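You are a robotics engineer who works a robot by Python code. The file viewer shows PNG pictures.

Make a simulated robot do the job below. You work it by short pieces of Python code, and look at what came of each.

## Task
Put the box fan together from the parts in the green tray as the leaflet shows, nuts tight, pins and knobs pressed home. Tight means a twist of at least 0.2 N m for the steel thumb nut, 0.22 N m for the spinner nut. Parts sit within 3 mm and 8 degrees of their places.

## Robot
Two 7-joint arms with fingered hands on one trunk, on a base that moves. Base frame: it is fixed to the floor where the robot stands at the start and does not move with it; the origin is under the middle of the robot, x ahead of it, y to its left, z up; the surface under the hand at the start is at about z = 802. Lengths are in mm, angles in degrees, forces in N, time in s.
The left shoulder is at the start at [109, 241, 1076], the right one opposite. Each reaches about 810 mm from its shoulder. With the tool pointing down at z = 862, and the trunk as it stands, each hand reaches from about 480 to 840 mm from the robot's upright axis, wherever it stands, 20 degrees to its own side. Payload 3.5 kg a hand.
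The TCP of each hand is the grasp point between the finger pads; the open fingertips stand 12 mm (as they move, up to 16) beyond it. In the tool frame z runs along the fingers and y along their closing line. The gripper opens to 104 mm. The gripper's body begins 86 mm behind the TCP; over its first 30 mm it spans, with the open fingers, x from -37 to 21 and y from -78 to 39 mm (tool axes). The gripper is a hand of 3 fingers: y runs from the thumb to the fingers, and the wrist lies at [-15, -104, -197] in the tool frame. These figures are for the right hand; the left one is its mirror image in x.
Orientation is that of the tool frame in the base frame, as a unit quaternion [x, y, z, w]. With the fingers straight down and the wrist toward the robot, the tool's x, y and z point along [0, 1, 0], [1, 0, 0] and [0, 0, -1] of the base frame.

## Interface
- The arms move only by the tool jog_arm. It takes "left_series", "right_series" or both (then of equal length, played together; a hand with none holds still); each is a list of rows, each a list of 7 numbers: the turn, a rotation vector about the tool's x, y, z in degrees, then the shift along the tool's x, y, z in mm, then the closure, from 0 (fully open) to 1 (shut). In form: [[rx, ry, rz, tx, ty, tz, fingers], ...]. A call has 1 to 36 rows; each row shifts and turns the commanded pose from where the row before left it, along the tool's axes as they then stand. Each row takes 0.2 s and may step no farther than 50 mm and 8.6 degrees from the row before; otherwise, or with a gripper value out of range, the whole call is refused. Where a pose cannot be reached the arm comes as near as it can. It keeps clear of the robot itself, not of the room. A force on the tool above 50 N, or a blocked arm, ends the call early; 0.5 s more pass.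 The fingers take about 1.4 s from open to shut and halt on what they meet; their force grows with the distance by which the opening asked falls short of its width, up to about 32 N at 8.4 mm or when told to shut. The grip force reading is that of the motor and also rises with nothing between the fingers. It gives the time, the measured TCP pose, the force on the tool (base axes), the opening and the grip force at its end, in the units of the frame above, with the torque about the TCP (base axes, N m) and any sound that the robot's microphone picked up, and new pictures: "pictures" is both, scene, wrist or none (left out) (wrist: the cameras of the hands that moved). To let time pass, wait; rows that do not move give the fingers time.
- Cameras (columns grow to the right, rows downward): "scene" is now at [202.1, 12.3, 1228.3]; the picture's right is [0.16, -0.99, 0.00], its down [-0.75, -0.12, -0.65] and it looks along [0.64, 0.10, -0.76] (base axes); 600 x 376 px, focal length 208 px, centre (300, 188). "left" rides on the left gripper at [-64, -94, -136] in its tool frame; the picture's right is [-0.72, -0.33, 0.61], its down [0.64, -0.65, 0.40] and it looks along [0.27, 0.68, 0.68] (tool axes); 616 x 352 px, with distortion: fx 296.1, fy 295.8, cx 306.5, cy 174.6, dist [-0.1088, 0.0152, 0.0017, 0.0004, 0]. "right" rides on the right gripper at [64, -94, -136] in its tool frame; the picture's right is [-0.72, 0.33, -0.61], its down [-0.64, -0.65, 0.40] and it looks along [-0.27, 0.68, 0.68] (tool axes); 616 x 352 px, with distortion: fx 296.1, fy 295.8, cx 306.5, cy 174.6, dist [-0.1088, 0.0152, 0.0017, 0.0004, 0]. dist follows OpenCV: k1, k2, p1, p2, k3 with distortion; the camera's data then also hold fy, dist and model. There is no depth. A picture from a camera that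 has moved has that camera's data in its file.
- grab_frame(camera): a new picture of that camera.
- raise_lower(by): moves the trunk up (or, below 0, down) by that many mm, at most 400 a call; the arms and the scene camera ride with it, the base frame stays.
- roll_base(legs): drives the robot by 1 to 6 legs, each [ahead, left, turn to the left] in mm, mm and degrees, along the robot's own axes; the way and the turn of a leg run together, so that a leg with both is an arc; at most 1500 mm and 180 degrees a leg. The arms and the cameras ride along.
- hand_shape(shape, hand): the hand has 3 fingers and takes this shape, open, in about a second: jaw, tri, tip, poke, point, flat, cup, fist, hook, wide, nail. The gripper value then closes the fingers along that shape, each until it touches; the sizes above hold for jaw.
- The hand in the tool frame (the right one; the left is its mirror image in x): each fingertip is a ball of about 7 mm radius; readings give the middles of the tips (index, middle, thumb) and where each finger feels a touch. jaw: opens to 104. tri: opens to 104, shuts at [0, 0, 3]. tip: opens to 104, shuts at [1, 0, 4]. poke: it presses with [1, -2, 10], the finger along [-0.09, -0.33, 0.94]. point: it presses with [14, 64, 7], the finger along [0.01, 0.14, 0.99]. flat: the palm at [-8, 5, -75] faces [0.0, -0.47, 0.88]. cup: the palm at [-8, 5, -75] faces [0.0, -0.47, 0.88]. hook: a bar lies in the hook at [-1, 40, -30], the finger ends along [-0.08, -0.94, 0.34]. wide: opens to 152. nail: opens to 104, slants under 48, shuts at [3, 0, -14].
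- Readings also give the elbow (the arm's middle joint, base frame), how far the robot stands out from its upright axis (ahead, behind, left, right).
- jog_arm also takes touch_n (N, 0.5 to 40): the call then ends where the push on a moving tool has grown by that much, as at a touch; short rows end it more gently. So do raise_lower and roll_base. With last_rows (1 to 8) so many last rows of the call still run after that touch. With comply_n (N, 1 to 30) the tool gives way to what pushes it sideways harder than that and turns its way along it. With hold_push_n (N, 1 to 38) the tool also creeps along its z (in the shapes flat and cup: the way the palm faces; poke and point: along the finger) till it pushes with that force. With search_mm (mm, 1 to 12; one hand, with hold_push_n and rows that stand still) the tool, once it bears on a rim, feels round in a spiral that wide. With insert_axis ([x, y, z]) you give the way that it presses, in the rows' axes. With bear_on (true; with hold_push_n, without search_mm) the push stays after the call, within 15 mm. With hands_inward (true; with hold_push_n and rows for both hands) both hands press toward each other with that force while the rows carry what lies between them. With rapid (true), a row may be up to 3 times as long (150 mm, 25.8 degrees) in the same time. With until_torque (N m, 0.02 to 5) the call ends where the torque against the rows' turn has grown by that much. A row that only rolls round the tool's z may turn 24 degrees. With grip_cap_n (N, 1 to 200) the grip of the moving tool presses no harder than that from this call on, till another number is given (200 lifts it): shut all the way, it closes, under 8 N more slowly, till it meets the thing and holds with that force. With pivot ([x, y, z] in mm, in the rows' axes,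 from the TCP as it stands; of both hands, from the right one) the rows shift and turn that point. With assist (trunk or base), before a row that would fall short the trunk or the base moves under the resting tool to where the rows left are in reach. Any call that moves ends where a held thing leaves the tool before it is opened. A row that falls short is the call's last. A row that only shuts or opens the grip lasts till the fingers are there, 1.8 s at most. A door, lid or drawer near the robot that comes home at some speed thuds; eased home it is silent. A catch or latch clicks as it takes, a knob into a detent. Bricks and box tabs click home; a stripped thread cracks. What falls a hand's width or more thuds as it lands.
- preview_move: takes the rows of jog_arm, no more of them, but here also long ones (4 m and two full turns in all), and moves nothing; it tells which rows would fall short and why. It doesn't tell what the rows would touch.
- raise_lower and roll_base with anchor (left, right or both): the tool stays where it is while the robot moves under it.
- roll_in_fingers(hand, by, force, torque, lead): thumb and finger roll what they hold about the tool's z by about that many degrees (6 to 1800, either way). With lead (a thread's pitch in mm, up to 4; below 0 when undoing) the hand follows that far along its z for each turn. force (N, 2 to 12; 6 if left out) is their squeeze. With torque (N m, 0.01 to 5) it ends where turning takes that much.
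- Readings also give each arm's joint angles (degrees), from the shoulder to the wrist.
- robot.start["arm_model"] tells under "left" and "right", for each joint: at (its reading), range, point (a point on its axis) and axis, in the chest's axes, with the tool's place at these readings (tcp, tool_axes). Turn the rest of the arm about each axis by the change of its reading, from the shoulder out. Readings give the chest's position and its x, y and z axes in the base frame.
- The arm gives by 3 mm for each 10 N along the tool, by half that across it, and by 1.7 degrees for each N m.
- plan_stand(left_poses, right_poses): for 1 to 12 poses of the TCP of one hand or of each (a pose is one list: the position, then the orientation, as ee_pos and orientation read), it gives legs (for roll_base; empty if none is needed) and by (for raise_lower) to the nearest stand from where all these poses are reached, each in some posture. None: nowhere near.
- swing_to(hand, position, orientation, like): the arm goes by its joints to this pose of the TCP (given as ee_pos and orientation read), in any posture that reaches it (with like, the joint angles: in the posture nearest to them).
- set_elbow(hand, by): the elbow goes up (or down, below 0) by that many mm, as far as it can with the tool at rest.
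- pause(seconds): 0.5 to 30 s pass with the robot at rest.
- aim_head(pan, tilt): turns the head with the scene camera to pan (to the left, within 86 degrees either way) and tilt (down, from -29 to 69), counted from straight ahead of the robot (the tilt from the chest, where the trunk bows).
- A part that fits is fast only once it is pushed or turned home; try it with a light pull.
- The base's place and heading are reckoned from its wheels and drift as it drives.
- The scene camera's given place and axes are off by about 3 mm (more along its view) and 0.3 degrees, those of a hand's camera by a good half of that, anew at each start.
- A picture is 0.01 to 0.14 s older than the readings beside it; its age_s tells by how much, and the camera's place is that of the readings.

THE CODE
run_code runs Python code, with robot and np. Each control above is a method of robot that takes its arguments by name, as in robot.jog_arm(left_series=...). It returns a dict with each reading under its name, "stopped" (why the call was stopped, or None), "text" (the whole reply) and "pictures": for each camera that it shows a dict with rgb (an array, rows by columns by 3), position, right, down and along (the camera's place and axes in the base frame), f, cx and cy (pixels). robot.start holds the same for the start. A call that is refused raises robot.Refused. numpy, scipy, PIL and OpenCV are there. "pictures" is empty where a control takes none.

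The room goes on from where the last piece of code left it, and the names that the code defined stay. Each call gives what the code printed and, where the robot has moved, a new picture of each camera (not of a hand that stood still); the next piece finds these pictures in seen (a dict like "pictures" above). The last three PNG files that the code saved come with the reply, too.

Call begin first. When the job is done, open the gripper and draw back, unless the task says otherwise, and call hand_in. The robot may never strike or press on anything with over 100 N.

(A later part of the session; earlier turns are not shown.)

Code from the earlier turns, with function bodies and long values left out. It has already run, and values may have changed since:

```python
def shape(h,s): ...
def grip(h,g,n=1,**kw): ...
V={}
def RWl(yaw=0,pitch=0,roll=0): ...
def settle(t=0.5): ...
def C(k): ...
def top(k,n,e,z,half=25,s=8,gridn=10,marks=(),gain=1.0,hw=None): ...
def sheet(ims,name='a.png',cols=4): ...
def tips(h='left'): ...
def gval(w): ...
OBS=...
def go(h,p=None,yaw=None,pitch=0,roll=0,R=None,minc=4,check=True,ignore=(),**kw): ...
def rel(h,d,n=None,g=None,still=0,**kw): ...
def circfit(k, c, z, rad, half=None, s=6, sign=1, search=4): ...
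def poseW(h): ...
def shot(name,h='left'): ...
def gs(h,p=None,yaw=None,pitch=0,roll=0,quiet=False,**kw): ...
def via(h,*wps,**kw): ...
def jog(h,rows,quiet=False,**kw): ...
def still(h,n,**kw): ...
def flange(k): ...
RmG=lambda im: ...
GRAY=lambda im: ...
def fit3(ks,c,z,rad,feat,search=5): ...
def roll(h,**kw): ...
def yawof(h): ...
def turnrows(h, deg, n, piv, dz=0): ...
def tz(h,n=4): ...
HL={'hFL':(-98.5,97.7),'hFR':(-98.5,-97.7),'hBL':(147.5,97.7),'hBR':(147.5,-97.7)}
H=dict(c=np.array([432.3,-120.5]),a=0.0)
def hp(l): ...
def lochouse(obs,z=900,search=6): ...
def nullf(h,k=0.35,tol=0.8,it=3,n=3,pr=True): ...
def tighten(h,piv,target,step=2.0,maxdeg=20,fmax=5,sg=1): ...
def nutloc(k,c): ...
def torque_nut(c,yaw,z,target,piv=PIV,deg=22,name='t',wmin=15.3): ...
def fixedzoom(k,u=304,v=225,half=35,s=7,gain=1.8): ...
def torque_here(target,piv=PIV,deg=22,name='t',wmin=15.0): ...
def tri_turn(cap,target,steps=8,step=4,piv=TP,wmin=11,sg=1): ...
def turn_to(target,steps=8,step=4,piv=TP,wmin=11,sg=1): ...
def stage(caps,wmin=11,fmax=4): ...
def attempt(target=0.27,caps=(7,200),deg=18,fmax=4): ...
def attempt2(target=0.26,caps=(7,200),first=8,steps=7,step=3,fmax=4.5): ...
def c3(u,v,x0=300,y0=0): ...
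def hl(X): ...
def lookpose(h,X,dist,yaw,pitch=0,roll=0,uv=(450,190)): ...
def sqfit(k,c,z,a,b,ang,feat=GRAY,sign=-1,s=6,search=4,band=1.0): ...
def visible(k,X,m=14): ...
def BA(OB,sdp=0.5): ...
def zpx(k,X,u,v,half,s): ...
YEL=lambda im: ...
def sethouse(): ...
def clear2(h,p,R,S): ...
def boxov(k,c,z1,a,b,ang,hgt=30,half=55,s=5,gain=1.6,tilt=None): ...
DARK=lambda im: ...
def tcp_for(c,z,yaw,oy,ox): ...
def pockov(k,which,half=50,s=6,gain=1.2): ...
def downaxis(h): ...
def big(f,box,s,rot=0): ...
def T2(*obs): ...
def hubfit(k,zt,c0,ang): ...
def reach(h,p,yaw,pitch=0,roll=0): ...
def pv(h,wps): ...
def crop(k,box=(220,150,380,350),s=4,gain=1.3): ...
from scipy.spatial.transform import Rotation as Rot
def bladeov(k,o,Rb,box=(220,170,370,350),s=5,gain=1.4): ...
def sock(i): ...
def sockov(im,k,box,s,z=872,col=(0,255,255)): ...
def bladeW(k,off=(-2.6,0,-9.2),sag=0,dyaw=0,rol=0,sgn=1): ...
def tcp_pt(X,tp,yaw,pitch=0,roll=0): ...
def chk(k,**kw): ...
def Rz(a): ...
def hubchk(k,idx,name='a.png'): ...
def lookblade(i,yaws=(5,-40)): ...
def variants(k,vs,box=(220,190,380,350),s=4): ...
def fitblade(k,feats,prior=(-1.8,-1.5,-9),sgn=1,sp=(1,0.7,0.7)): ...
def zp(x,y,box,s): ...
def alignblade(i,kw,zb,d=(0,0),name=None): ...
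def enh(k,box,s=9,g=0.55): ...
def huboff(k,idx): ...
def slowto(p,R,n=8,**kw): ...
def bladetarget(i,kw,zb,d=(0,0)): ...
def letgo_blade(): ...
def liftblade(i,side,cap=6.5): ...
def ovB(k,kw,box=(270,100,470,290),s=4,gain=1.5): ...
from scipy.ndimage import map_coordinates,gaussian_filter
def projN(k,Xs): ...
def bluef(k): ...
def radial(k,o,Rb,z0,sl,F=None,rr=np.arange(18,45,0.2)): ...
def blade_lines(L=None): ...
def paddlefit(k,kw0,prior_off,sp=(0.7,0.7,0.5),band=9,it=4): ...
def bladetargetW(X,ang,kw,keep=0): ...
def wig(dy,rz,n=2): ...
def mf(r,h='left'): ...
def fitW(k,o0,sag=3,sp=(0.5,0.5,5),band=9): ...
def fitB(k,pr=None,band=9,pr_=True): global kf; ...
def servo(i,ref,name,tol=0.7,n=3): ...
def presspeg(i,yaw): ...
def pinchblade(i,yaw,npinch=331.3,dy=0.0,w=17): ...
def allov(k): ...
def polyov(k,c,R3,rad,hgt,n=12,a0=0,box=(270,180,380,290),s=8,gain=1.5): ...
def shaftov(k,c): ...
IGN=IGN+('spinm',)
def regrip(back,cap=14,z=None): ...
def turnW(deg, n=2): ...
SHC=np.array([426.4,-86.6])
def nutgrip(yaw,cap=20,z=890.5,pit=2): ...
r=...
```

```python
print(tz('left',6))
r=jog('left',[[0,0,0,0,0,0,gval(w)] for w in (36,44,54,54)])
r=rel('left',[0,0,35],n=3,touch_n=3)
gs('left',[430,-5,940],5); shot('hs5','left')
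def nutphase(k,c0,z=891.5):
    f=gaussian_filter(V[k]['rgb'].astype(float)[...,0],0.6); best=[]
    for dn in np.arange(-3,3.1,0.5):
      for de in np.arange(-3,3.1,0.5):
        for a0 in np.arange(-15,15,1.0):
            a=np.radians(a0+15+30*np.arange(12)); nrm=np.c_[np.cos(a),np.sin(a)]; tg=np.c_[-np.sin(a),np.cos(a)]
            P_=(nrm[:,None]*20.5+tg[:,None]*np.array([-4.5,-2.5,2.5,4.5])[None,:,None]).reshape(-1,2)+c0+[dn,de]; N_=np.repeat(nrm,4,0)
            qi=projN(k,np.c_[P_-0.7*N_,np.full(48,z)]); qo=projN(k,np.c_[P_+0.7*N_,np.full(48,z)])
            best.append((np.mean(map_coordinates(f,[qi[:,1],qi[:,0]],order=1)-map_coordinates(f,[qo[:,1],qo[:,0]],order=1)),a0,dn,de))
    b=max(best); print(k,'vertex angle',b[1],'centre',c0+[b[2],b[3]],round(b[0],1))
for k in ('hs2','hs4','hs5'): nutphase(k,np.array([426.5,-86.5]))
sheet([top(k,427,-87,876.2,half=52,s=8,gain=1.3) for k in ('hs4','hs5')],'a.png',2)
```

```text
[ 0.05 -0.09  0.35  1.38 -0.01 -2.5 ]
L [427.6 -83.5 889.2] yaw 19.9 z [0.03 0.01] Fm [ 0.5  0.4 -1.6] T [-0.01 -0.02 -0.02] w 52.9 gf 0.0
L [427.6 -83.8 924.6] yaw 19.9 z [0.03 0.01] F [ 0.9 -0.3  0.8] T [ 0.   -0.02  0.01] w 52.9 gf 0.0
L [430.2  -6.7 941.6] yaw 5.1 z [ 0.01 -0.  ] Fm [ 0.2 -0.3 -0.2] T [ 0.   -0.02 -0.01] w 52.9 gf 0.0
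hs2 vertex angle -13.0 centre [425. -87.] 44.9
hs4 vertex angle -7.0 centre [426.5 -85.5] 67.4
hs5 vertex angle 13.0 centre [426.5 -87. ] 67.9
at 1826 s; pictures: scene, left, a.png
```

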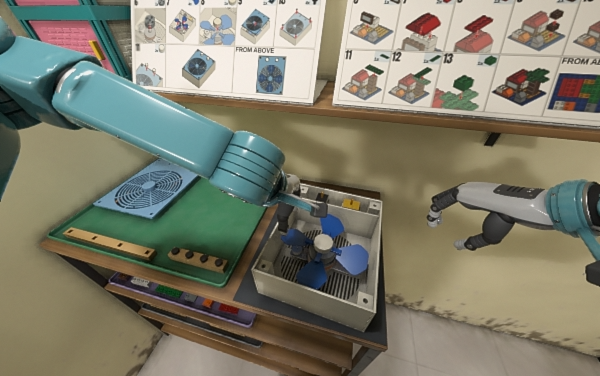

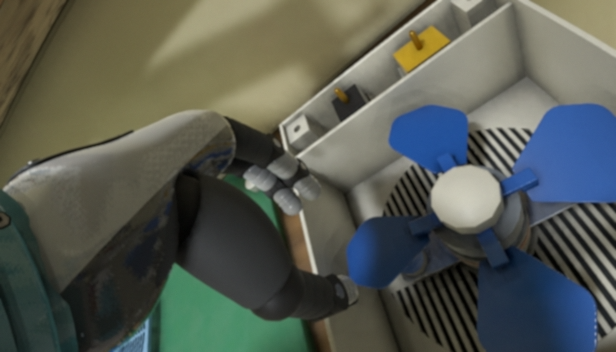

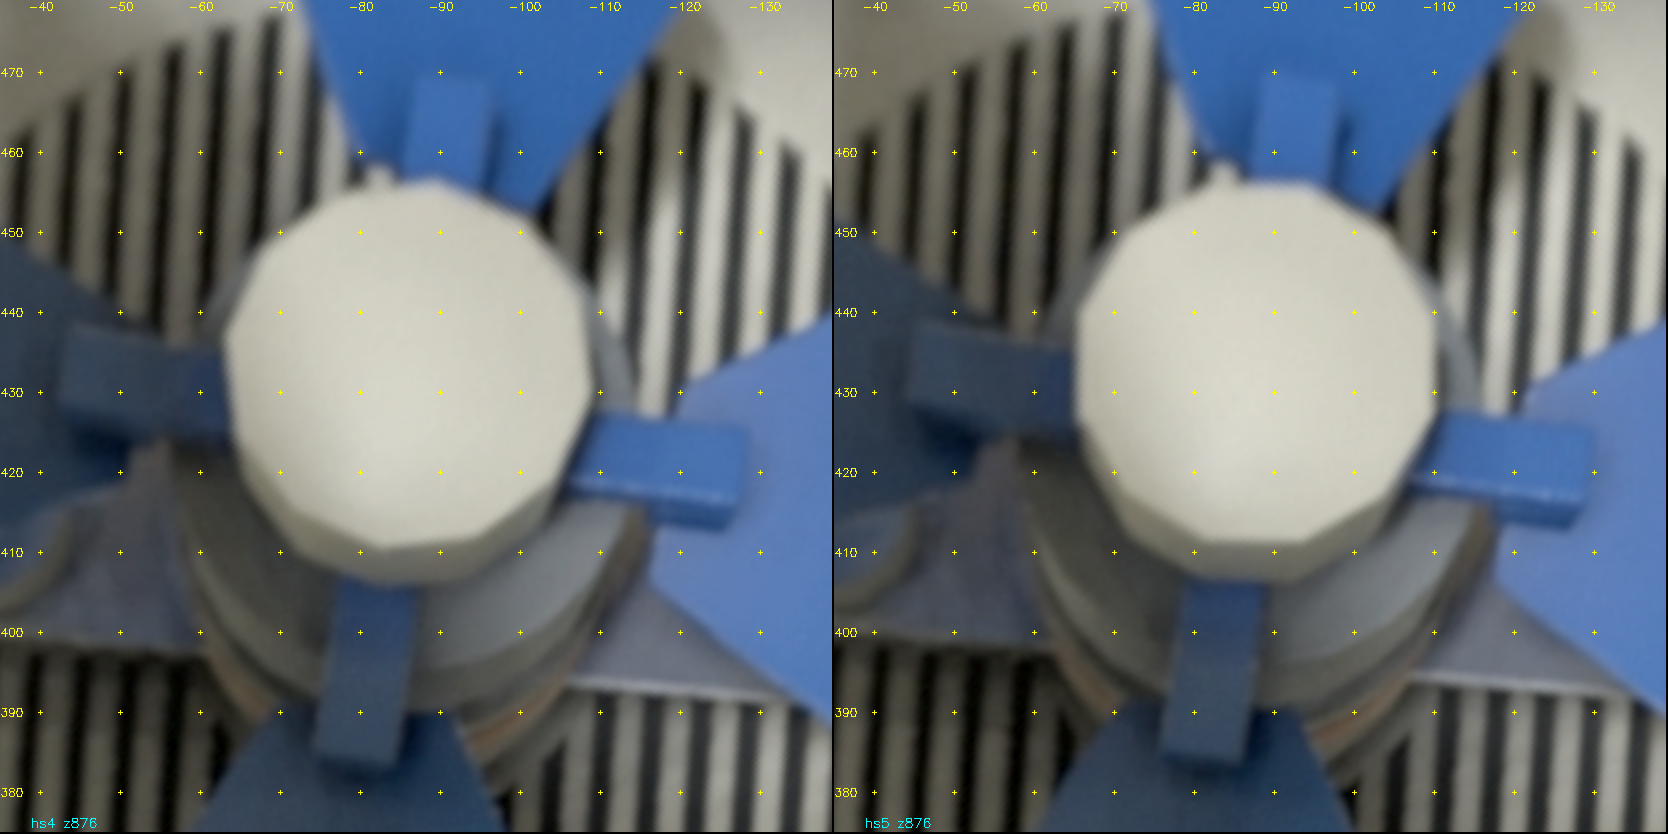

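```python
SHC=np.array([426.5,-86.5])
nutgrip(59,z=891.3)
for j in range(7):
    r=jog('left',turnW(2.0),quiet=True,until_torque=0.25)
    t=tz('left',5); print(j,round(yawof('left'),1),round(poseW('left')[0][2],1),t,r['left_grip_width'],r['left_touch'],r['stopped'])
    if t[2]>=0.31 or np.hypot(t[3],t[4])>5: break
    if np.hypot(t[3],t[4])>2.5:
        R=poseW('left')[1]; jog('left',[[0,0,0,*(R.T@np.array([t[3],t[4],0])*0.12),1]],quiet=True)
r=jog('left',[[0,0,0,0,0,0,gval(w)] for w in (36,44,54,54)])
r=rel('left',[0,0,35],n=3,touch_n=3)
gs('left',[430,-5,940],5); shot('hs6','left'); nutphase('hs6',np.array([426.5,-86.5]))
sheet([top(k,427,-87,876.2,half=52,s=8,gain=1.3) for k in ('hs5','hs6')],'a.png',2)
```

```text
L [427.9 -85.2 891.9] yaw 59.0 z [0.02 0.03] Fm [0.2 0.1 0.7] T [-0.02  0.01  0.  ] w 52.9 gf 0.0
L [427.9 -85.2 891.9] yaw 59.0 z [0.02 0.03] Fm [-0.   0.3 -0. ] T [ 0.   -0.02 -0.02] w 36.0 gf 4.8
    left_touch: [[-7.0, 17.2, 4.1], [6.5, 17.6, 3.0], [0.3, -22.7, 2.7]]
   null [ 0.    0.    0.01 -0.39  0.78 -0.1 ] 35.1 6.5
   null [ 0.   -0.   -0.01  0.3   0.21  0.3 ] 35.5 6.1
L [427.9 -84.9 891.9] yaw 59.0 z [0.02 0.03] Fm [-0.3  0.5 -0.3] T [ 0.04 -0.04 -0.02] w 35.4 gf 12.9
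    left_touch: [[-7.6, 16.9, 2.8], [7.0, 16.3, 3.4], [0.7, -24.5, 1.2]]
L [427.9 -84.9 891.9] yaw 59.1 z [0.02 0.03] Fm [-0.   0.6 -0.2] T [ 0.09 -0.05  0.02] w 32.0 gf 20.0
    left_touch: [[-7.6, 16.3, 3.2], [7.1, 15.7, 3.0], [1.8, -22.4, 2.1]]
L [427.9 -84.9 891.9] yaw 59.1 z [0.02 0.03] Fm [-0.4  0.6 -0.1] T [ 0.08 -0.03  0.06] w 30.9 gf 19.9
    left_touch: [[-7.0, 16.9, 3.3], [7.1, 16.2, 3.0], [0.9, -24.5, 1.9]]
   null [ 0.08 -0.08  0.01 -0.19  0.81 -0.13] 30.8 20.3
   null [ 0.08 -0.05  0.   -0.78  0.93  0.1 ] 30.7 20.0
   null [ 0.09 -0.06 -0.03  0.15  0.8  -0.17] 30.7 20.1
0 57.3 891.4 [ 0.06 -0.04  0.03 -1.71  2.31 -0.32] 30.6 [[-7.3, 16.7, 3.6], [6.6, 15.5, 3.1], [-0.9, -24.5, 2.2]] None
1 55.5 891.4 [ 0.02 -0.04  0.14 -0.33 -0.21  0.46] 30.6 [[-7.5, 17.3, 3.5], [6.9, 16.2, 2.8], [1.0, -24.6, 2.0]] None
2 54.0 891.4 [-0.02 -0.01  0.25 -0.29 -1.    0.02] 30.6 [[-6.8, 17.4, 3.4], [6.9, 15.9, 2.8], [-0.1, -24.3, 2.0]] None
3 51.7 891.2 [-0.08  0.01  0.32  2.36 -2.78  0.24] 30.6 [[-7.5, 17.5, 2.6], [7.0, 16.2, 2.4], [1.2, -23.0, 2.4]] None
L [427.2 -84.4 890.7] yaw 51.2 z [0.02 0.03] Fm [ 0.5 -0.4 -0.6] T [-0.02 -0.   -0.01] w 52.8 gf 0.1
L [426.7 -84.1 925.8] yaw 51.2 z [0.02 0.03] F [-0.5  0.2 -0.6] T [0.05 0.01 0.  ] w 52.8 gf 0.1
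L [430.1  -3.8 940.1] yaw 5.2 z [0. 0.] Fm [ 0.3 -0.3  0. ] T [ 0.01 -0.02  0.04] w 52.6 gf 0.0
hs6 vertex angle 13.0 centre [427.  -87.5] 67.8
at 1857 s; pictures: scene, left, a.png
```

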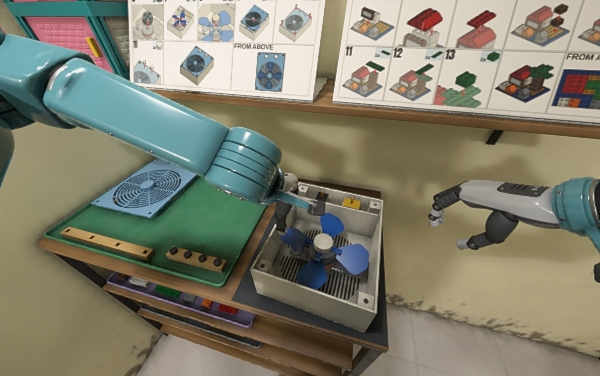

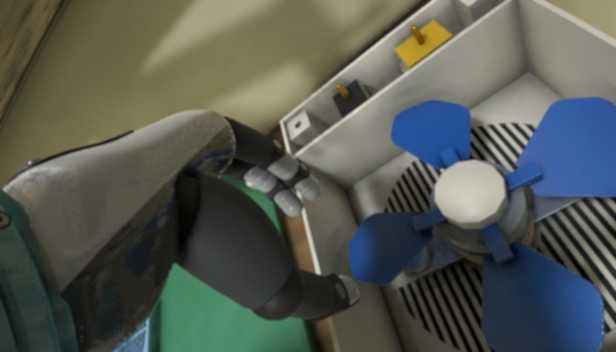

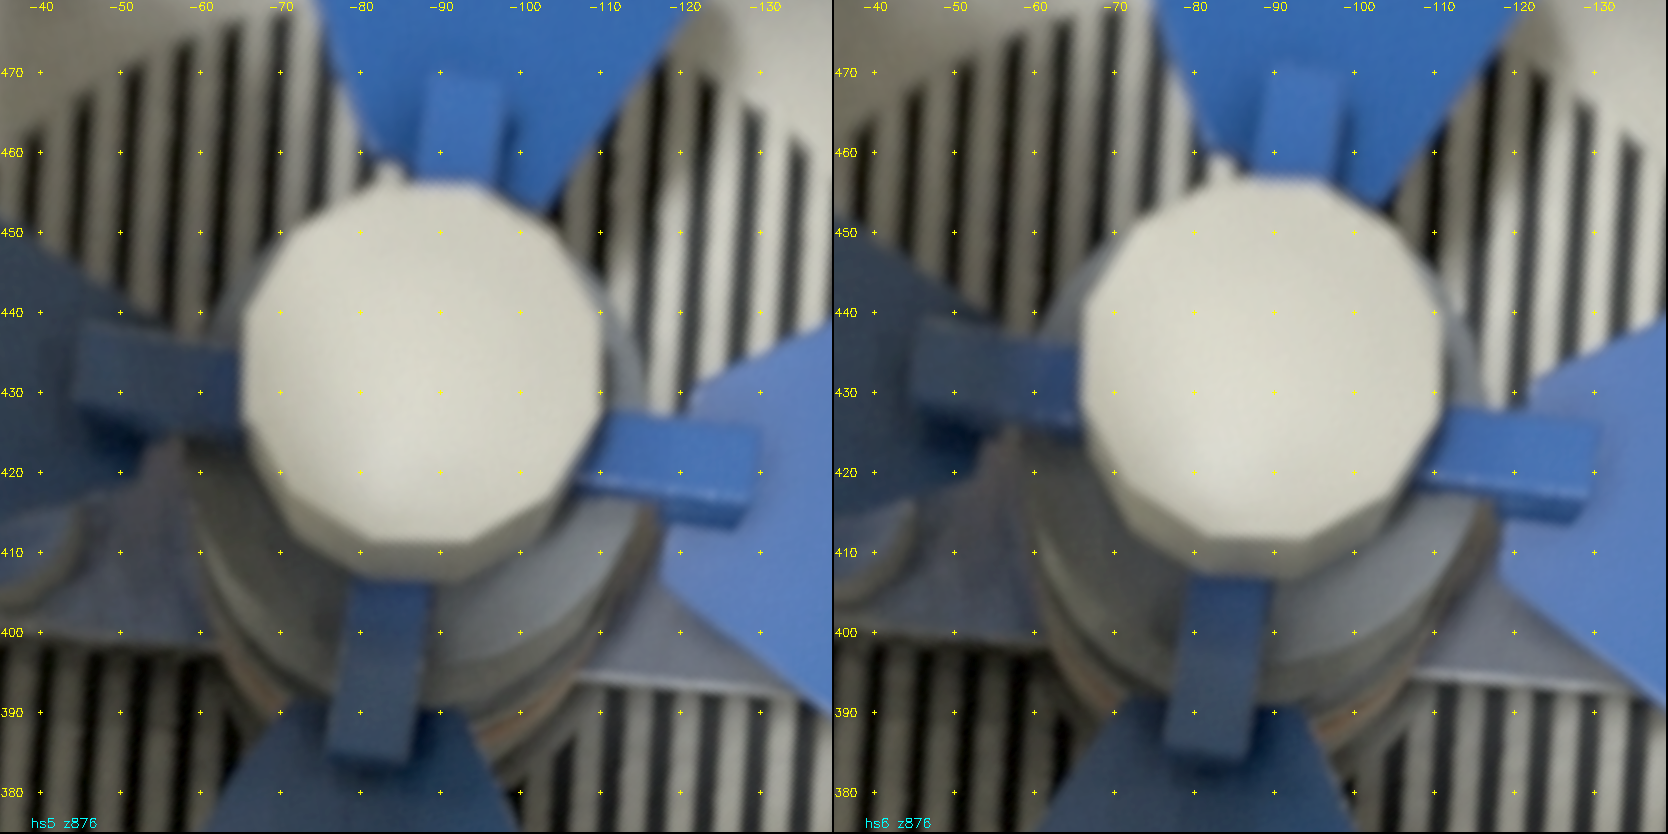

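```python
HC=np.array([426.8,-87.0]); HA=-8.2
def u(a): return np.array([np.cos(np.radians(a)),np.sin(np.radians(a))])
gs('left',[445,-50,935],-8,quiet=True)
r=shape('left','poke'); print(r['left_fingertips'])
ball=np.array(r['left_fingertips'][0]); 
X0=np.r_[HC+39*u(HA+90)+16*u(HA),874]
p=tcp_pt(X0,ball,-8); print(p)
go('left',p+[0,0,25],-8,check=False); settle(); print(tips())
shot('pk0','left')
```

```text
[[-1.2, 2.0, 4.0], [10.1, -3.1, -40.9], [-13.3, 1.7, -36.1]]
[446.39 -49.21 878.  ]
L [446.  -49.3 902.8] yaw -7.7 z [ 0. -0.] F [-0.4 -0.4 -0.1] T [-0.01  0.02  0.03] w 0.0 gf 0.0
[[446.78 -51.93 900.32]
 [442.29 -40.56 949.9 ]
 [441.32 -55.27 943.32]]
at 1861 s; pictures: scene, left
```

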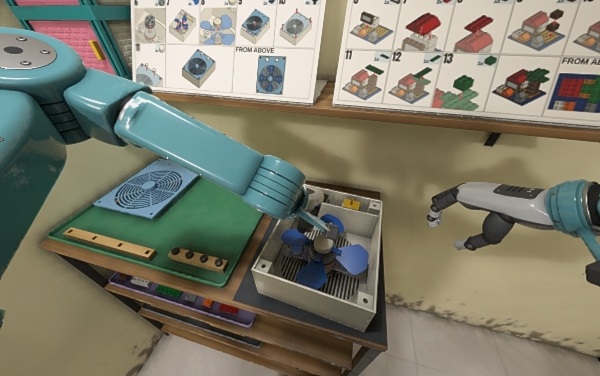

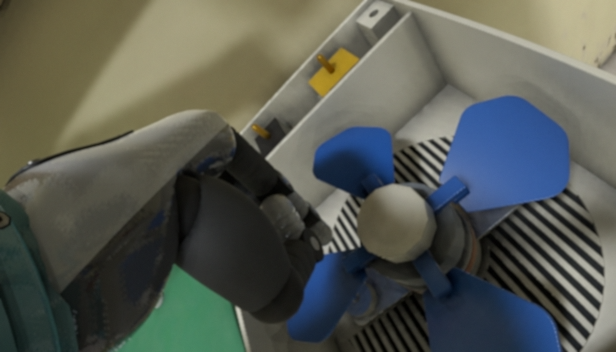

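```python
t0=tips()[0]; d=X0-t0; print(d)
r=rel('left',[d[0],d[1],0],n=2,still=1)
r=rel('left',[0,0,d[2]],n=12,touch_n=1.5); print(r['stopped'],tips()[0])
shot('pk1','left')
if not r['stopped']:
    for j in range(7):
        r=rel('left',np.r_[-1.2*u(HA),0],n=2,still=3)
        F=np.array(tz('left',2))[3:]; print(j,tips()[0],F)
        if F[:2]@u(HA)>3: break
    shot('pk2','left')
    sheet([top(k,427,-87,876.2,half=100,s=4,gain=1.3,gridn=20) for k in ('pk1','pk2')],'a.png',2)
```

```text
[  2.03   1.54 -25.72]
L [447.2 -48.6 902. ] yaw -7.7 z [ 0. -0.] F [ 0.9  0.  -0.6] T [-0.04  0.    0.02] w 0.0 gf 0.1
L [447.4 -48.6 876.9] yaw -7.7 z [ 0. -0.] F [-0.1 -0.3 -0.5] T [0.03 0.03 0.  ] w 0.0 gf 0.1
None [448.38 -51.1  874.62]
L [446.  -48.2 877.3] yaw -7.7 z [ 0. -0.] Fm [-0.2 -0.1  0.2] T [-0.    0.01 -0.02] w 0.0 gf 0.1
0 [447.02 -50.63 875.01] [-0.63 -0.85  0.05]
L [444.9 -48.1 877.5] yaw -7.7 z [ 0. -0.] Fm [-0.1 -0.1 -0.1] T [-0.01 -0.   -0.01] w 0.0 gf 0.0
1 [445.92 -50.53 875.16] [-0.55 -0.39 -0.25]
L [443.9 -48.  877.4] yaw -7.7 z [ 0. -0.] Fm [-0.1  0.1  0.1] T [-0.    0.01  0.  ] w 0.0 gf 0.1
2 [444.92 -50.43 875.09] [-0.16  0.08 -0.2 ]
L [442.9 -47.4 877.6] yaw -7.7 z [ 0. -0.] Fm [0.3 0.  0.1] T [ 0.    0.   -0.02] w 0.0 gf 0.1
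3 [443.87 -49.86 875.33] [ 0.98 -0.46 -0.4 ]
L [441.9 -47.5 877.8] yaw -7.7 z [ 0. -0.] Fm [ 1.4 -0.2 -0. ] T [-0.03 -0.01  0.03] w 0.0 gf 0.1
    left_touch: [[-1.9, -5.0, 3.1], -, -]
4 [442.87 -49.99 875.47] [1.38 0.21 0.  ]
L [440.8 -47.4 877.6] yaw -7.7 z [ 0. -0.] Fm [ 2.7 -0.1  0.4] T [-0.    0.01 -0.01] w 0.0 gf 0.1
    left_touch: [[-2.0, -3.7, 3.1], -, -]
5 [443.04 -49.77 873.55] [ 1.91 -0.57  1.  ]
L [440.  -47.4 877.6] yaw -7.7 z [ 0. -0.] Fm [ 4.5 -0.3 -0.1] T [ 0.02 -0.01  0.02] w 0.0 gf 0.1
    left_touch: [[-1.3, -3.8, 3.1], -, -]
6 [440.79 -49.62 873.72] [ 4.45  0.32 -0.1 ]
at 1877 s; pictures: scene, left, a.png
```

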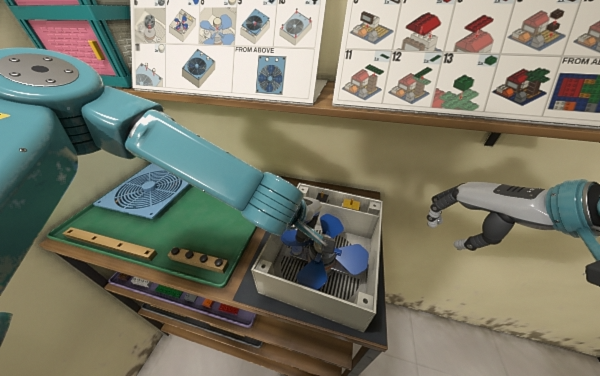

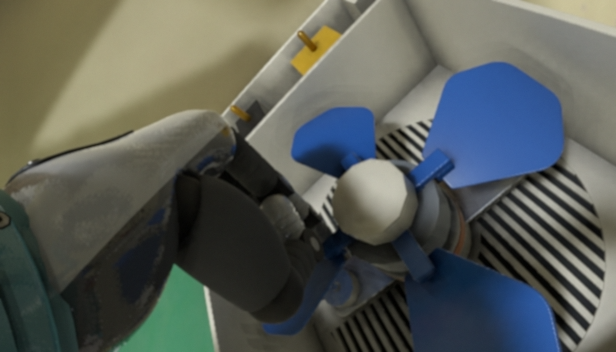

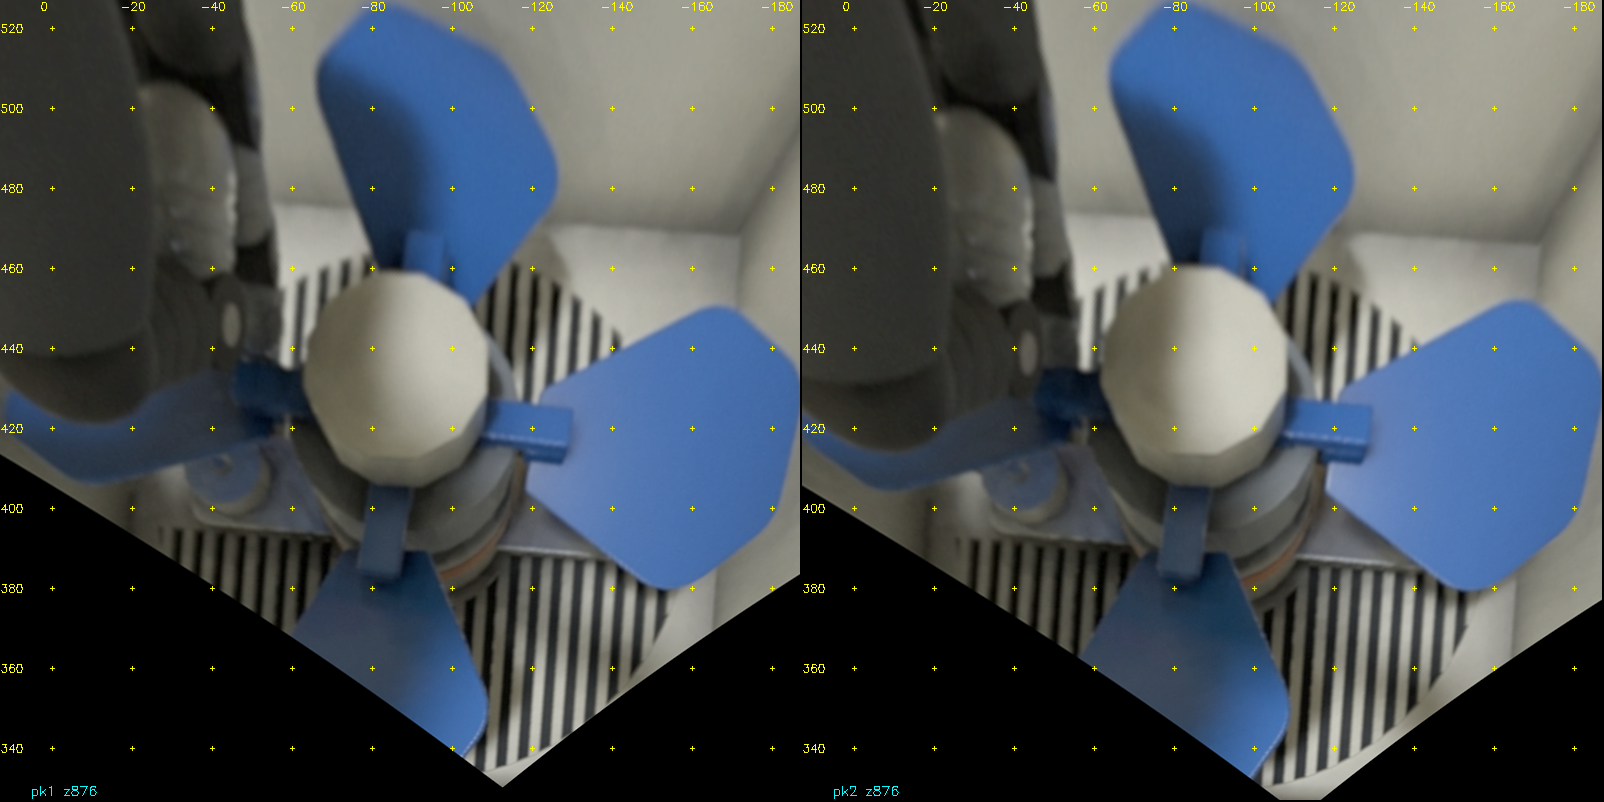

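```python
r=rel('left',np.r_[6*u(HA),0],n=3)
r=rel('left',[0,0,55],n=5,touch_n=3)
shape('left','tip'); grip('left',gval(30))
gs('left',[430,-5,940],5); shot('hs7','left'); nutphase('hs7',np.array([426.5,-86.5]))
sheet([top(k,427,-87,876.2,half=52,s=8,gain=1.3) for k in ('hs6','hs7')],'a.png',2)
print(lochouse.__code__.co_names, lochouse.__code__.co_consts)
```

```text
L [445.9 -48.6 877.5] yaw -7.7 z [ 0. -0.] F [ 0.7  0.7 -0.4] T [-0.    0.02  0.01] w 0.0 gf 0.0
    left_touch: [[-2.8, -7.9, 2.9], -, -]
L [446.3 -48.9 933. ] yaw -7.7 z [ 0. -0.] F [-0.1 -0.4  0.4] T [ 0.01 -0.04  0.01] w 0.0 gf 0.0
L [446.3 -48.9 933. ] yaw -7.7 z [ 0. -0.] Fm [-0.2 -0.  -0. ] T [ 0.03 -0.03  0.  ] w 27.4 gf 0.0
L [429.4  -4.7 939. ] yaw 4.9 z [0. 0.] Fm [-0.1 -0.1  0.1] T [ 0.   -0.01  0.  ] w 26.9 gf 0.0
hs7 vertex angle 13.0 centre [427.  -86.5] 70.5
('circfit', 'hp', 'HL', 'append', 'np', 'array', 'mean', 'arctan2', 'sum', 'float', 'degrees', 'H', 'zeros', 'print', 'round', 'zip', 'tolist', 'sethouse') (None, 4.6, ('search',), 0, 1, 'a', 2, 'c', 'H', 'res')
at 1885 s; pictures: scene, left, a.png
```

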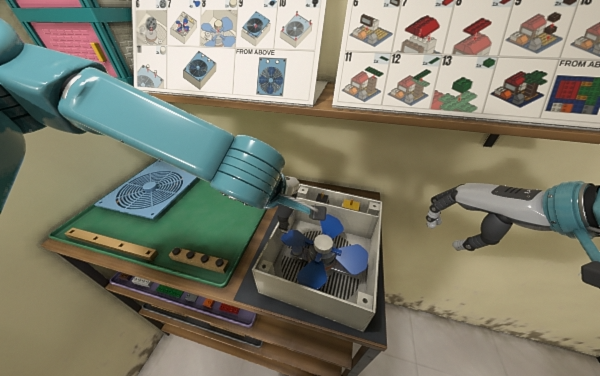

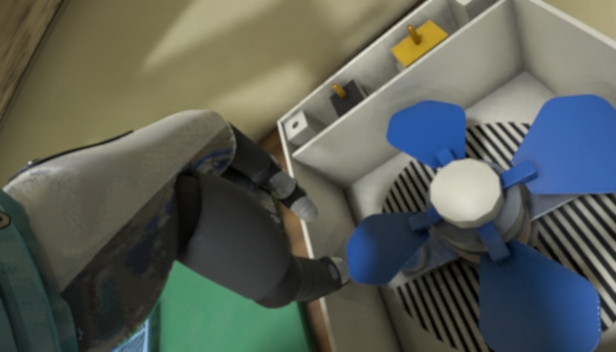

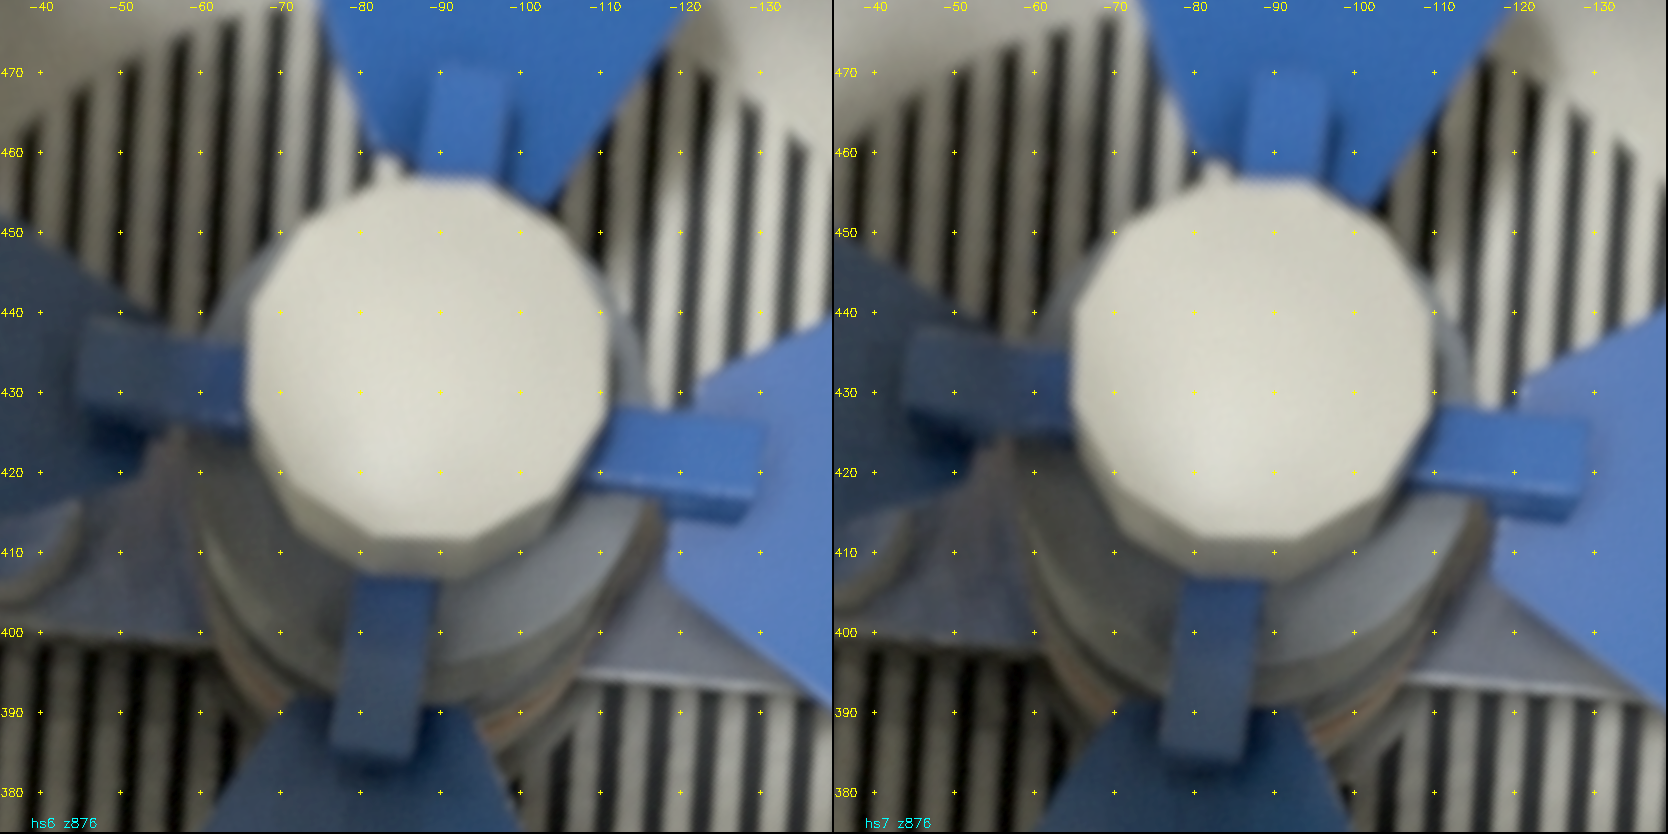

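```python
print(HL)
gs('left',[520,20,945],0,-8); shot('g2','left')
gs('left',[400,-60,945],-70); shot('g3','left')
gs('left',[400,-60,945],-20); shot('g4','left')
names=list(HL.keys())
for k in ('g2','g3','g4','hs7'):
    print(k,{n:np.round(projN(k,[np.r_[hp(HL[n]),897.5]])[0]) for n in names})
```

```text
{'hFL': (-98.5, 97.7), 'hFR': (-98.5, -97.7), 'hBL': (147.5, 97.7), 'hBR': (147.5, -97.7)}
L [521.3  19.4 945.6] yaw -0.0 z [-0.14 -0.  ] Fm [0.2 0.2 0.5] T [ 0.05 -0.03  0.03] w 26.9 gf 0.0
L [401.5 -59.4 947. ] yaw -69.9 z [-0.  0.] Fm [-0.4  0.1  0.5] T [ 0.02  0.02 -0.02] w 26.9 gf 0.1
L [400.3 -59.8 945.1] yaw -20.0 z [-0.01  0.  ] Fm [0.5 0.1 0.4] T [0.02 0.   0.02] w 26.9 gf 0.0
g2 {'hFL': array([579., 615.]), 'hFR': array([43481., 10891.]), 'hBL': array([335., 173.]), 'hBR': array([550.,   4.])}
g3 {'hFL': array([497., 366.]), 'hFR': array([420.,  85.]), 'hBL': array([199., 361.]), 'hBR': array([224., 180.])}
g4 {'hFL': array([358., 421.]), 'hFR': array([574., 153.]), 'hBL': array([221., 204.]), 'hBR': array([322.,  65.])}
hs7 {'hFL': array([384., 421.]), 'hFR': array([1033.,  280.]), 'hBL': array([295., 126.]), 'hBR': array([468.,  -8.])}
at 1893 s; pictures: scene, left
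```

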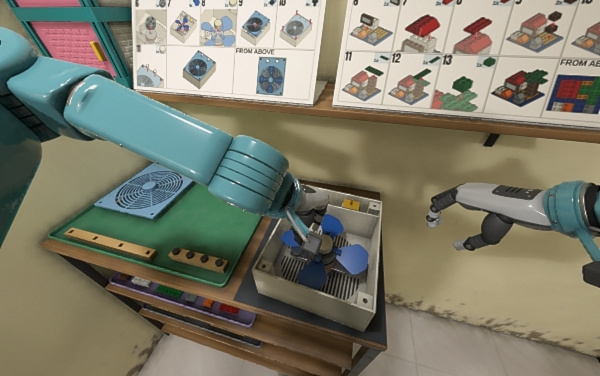

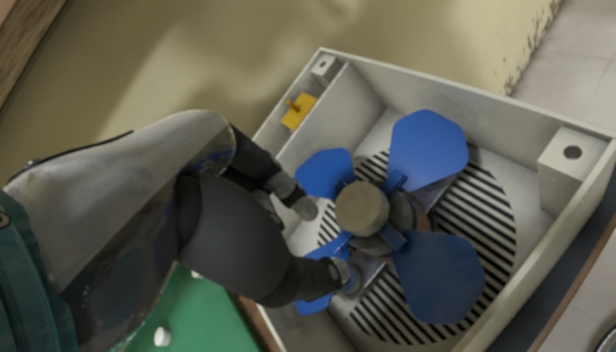

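```python
obs=[]
for n,yaw,pit in (('hFR',-40,0),('hBR',-5,0),('hBL',10,0),('hFL',-10,0)):
    X=np.r_[hp(HL[n]),897.5]
    p=lookpose('left',X,205,yaw,pit); 
    try:
        gs('left',p,yaw,pit,quiet=True); shot('g'+n,'left'); obs.append(('g'+n,[n]))
    except RuntimeError as e: print(n,e)
print(lochouse(obs,z=897.5,search=4)); print(H)
sheet([top(k,*hp(HL[n[0]]),897.5,half=22,s=10,gain=1.0,marks=[tuple(hp(HL[n[0]]))]) for k,n in obs],'a.png',4)
```

```text
hBR clearance {'shelf': 0.9}
hFL left hand would fall short: row 5 (row 5: joint 4 at its end (1 is at the shoulder); short by 40.0 mm and 3.0 degrees; the last pose is in reach with the trunk moved by 100.0 mm; with assist the robot looks for a place from which the rows are in reach)
left fingertips at the last pose, as now bent (base frame): [[380.0, 26.0, 942.0], [359.0, 43.0, 993.0], [338.0, 41.0, 943.0]]
H {'c': array([425.89, -88.5 ]), 'a': -3.792287997037925} res [[0.2, 0.2], [-0.2, -0.2]]
None
{'c': array([425.89, -88.5 ]), 'a': -3.792287997037925}
at 1897 s; pictures: scene, left, a.png
```

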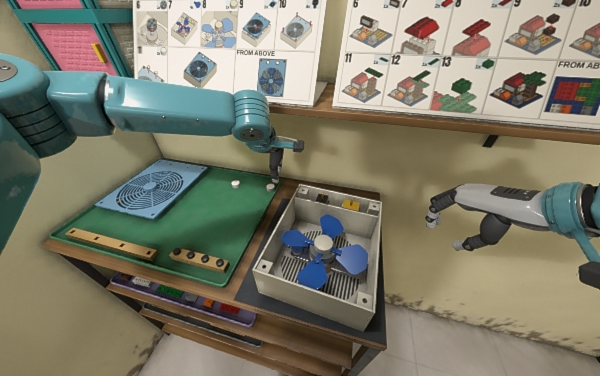

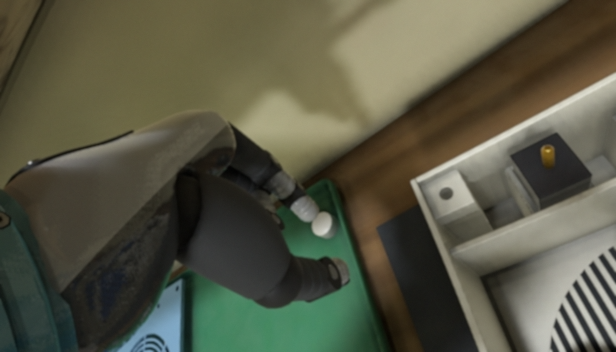

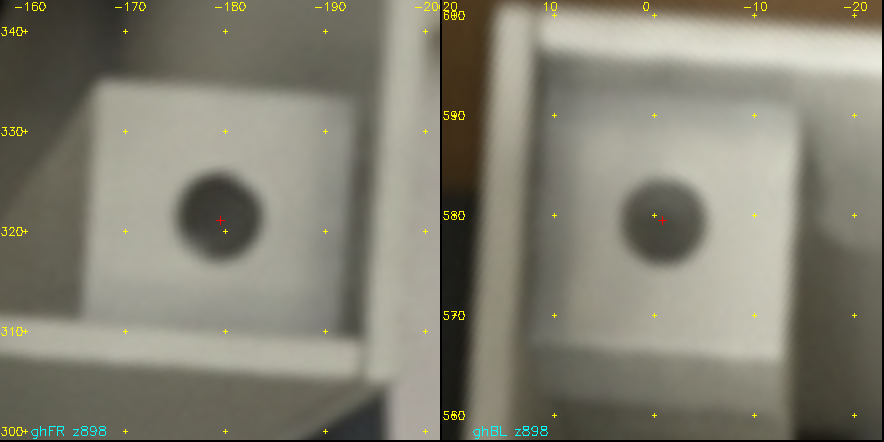

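```python
via('left',([500,150,945],10,0,0),([480,450,910],35,0,0))
XG=np.array([535,520,835.])
for nm,yaw,d,uv in (('gr1',45,215,(450,190)),('gr2',75,215,(450,190)),('gr3',20,230,(430,150))):
    p=lookpose('left',XG,d,yaw,0,0,uv); print(p)
    try:
        gs('left',p,yaw,minc=10); shot(nm,'left')
    except RuntimeError as e: print(str(e)[:200])
sheet([V[k]['rgb'] for k in ('gr1','gr2','gr3') if k in V],'a.png',3)
sheet([top(k,560,520,827,half=160,s=2,gain=1.0,gridn=40) for k in ('gr1','gr2','gr3') if k in V],'b.png',3)
```

```text
L [476.7 448.6 912.2] yaw 34.9 z [-0.  0.] Fm [-0.1  0.2  0.1] T [ 0.04  0.02 -0.01] w 26.9 gf 0.0
[482.59 571.48 891.67]
L [483.6 572.8 890.8] yaw 45.1 z [0.01 0.  ] Fm [ 0.2 -0.3  0.4] T [ 0.02  0.   -0.04] w 26.9 gf 0.2
[463.87 538.38 891.67]
L [465.  538.7 892.9] yaw 74.9 z [0. 0.] Fm [-0.1  0.   0.2] T [-0.01 -0.02  0.  ] w 26.9 gf 0.0
[475.79 586.1  889.68]
L [476.8 584.7 889.1] yaw 20.3 z [-0.   -0.01] Fm [ 0.2 -0.   0.2] T [0.02 0.   0.  ] w 26.9 gf 0.1
at 1908 s; pictures: scene, left, a.png, b.png
```

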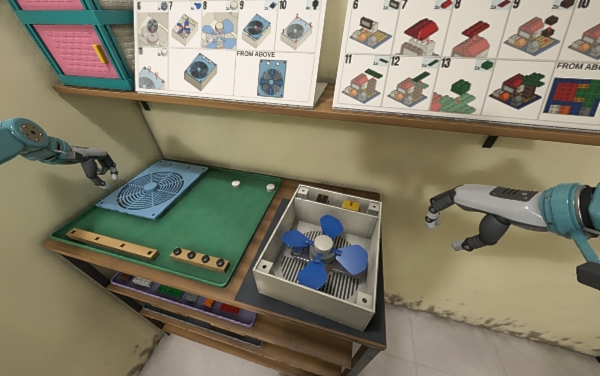

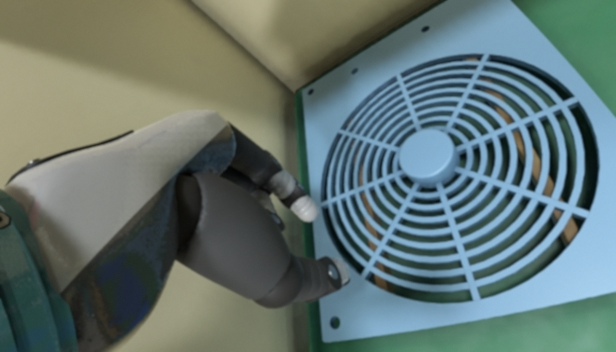

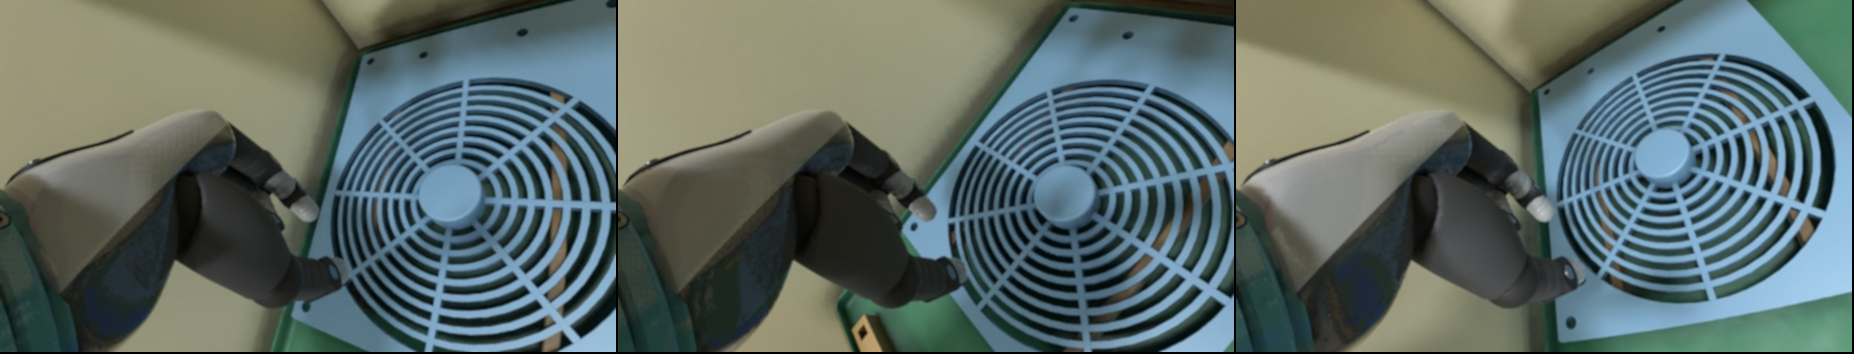

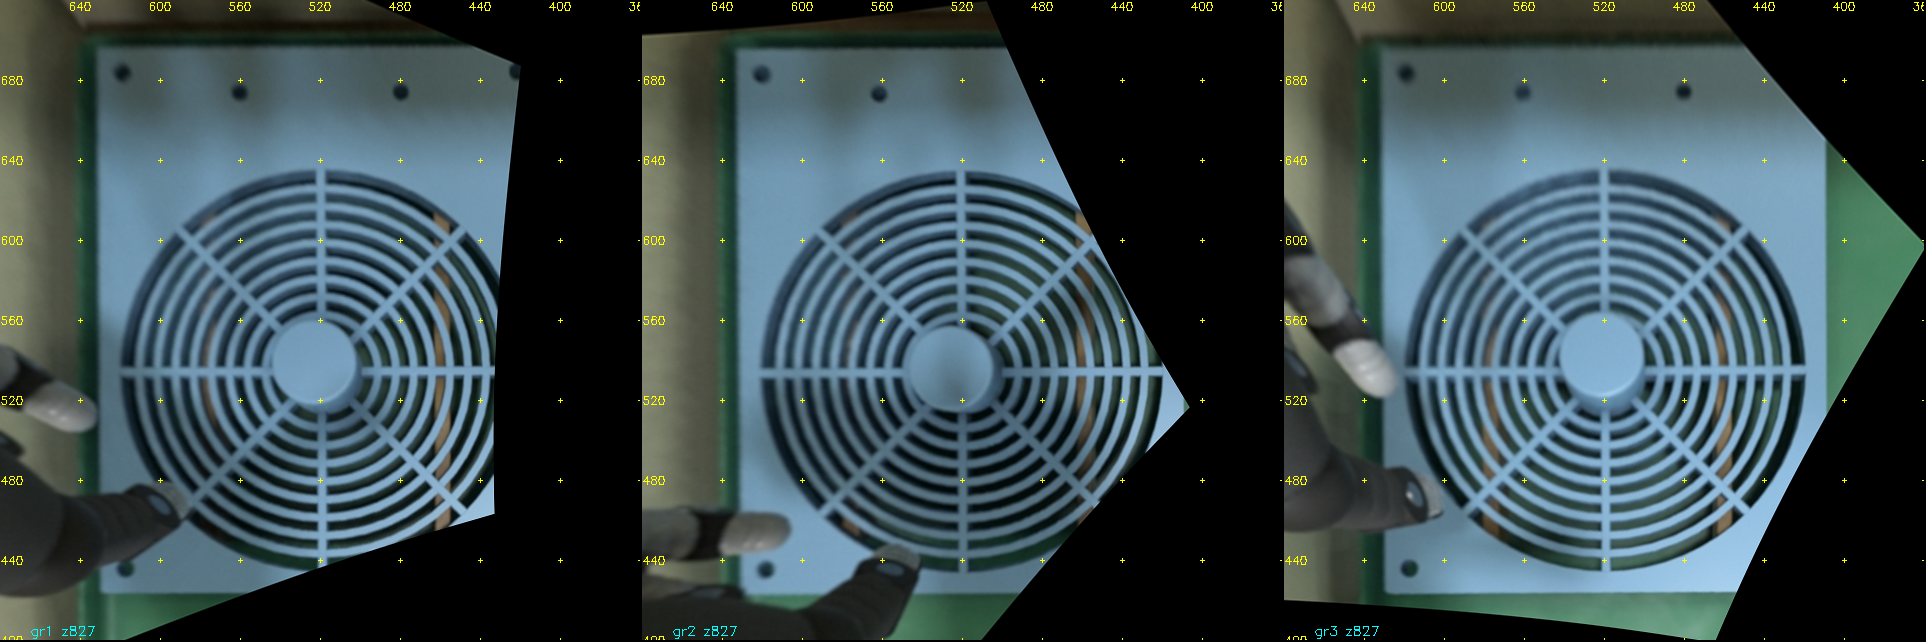

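```python
sheet([top(k,534,519.5,827,half=36,s=8.5,gain=1.3) for k in ('gr1','gr2','gr3')],'a.png',3)
for nm,c in (('BL',(683.5,619)),('sL',(674,560.5)),('sR',(674,480)),('FL',(436,617.5))):
    out=[]
    for k in ('gr1','gr2','gr3'):
        try: out.append(np.round(circfit(k,np.array(c),827,4.4,search=3)[0],1))
        except Exception as e: out.append(None)
    print(nm,out)
print([np.round(C(k)['position']) for k in ('gr1','gr2','gr3')])
```

```text
BL [np.float64(683.7), np.float64(683.1), np.float64(683.6)]
sL [np.float64(673.9), np.float64(673.2), np.float64(673.9)]
sR [np.float64(674.2), np.float64(673.2), np.float64(674.4)]
FL [np.float64(435.9), np.float64(435.4), np.float64(435.9)]
[array([ 463.,  460., 1026.]), array([ 503.,  431., 1030.]), array([ 412.,  492., 1027.])]
at 1908 s; pictures: a.png
```

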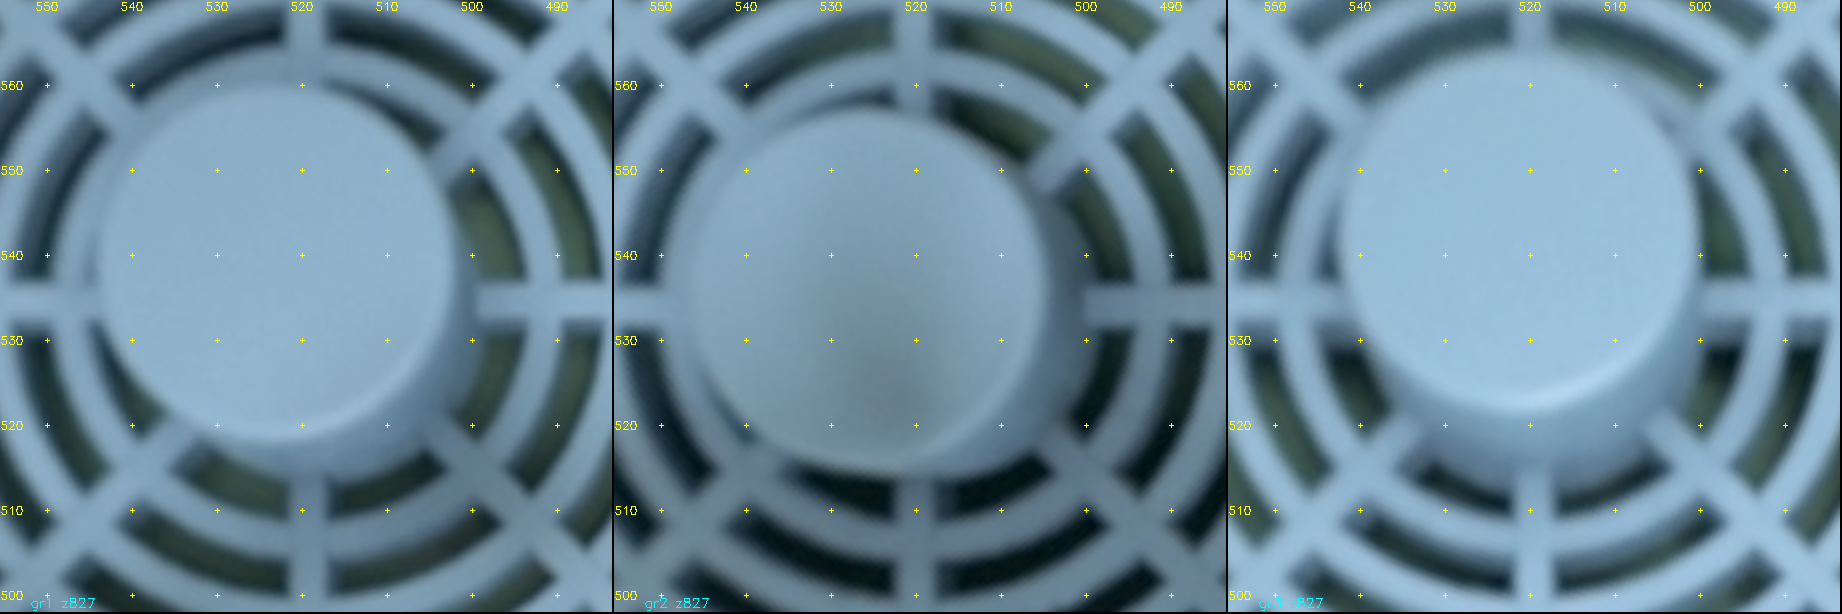

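```python
GC=np.array([534.0,519.3]); GA=0.35
OBS['grille']=('b',(423,409,800),(698,631,828.5)); OBS['gknob']=('c',534,519.3,20,841)
YG=15
print(pv('left',[([530,515,880],YG,2,0),([534,519,840],YG,2,0),([534,519,880],YG,2,0),([470,400,950],YG,2,0),([426,-88,950],YG-4,2,0),([426,-88,910],YG-4,2,0)]))
gs('left',[*GC,880],YG,2,0)
shape('left','tri'); r=grip('left',gval(54),grip_cap_n=7)
R=RWl(YG,2,0); p=np.r_[GC,841.0]-R@np.array([0.6,-1.2,0])
gs('left',p+[0,0,16],YG,2,0,ignore=('grille','gknob')); print(tips())
gs('left',p,YG,2,0,ignore=('grille','gknob'),touch_n=2); print(tips())
shot('gr4','left')
```

```text
every row is in reach
L [533.5 518.8 879.2] yaw 15.0 z [0.03 0.01] Fm [0.2 0.4 0.1] T [-0.05 -0.01 -0.01] w 26.9 gf 0.1
L [533.5 518.8 879.2] yaw 15.0 z [0.03 0.01] Fm [-0.1 -0.1  0. ] T [ 0.01  0.   -0.02] w 53.6 gf 0.0
L [535.  519.6 857.3] yaw 14.8 z [0.04 0.01] Fm [0.1 0.1 0.5] T [-0.    0.01  0.01] w 54.1 gf 0.2
[[569.95 519.32 855.15]
 [565.45 536.44 854.39]
 [500.49 510.36 852.41]]
L [536.1 519.4 841. ] yaw 14.8 z [0.04 0.01] Fm [ 0.1 -0.3 -0.1] T [ 0.01 -0.01 -0.01] w 54.1 gf 0.0
[[571.02 519.16 838.83]
 [566.52 536.28 838.07]
 [501.55 510.21 836.08]]
at 1915 s; pictures: scene, left
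```

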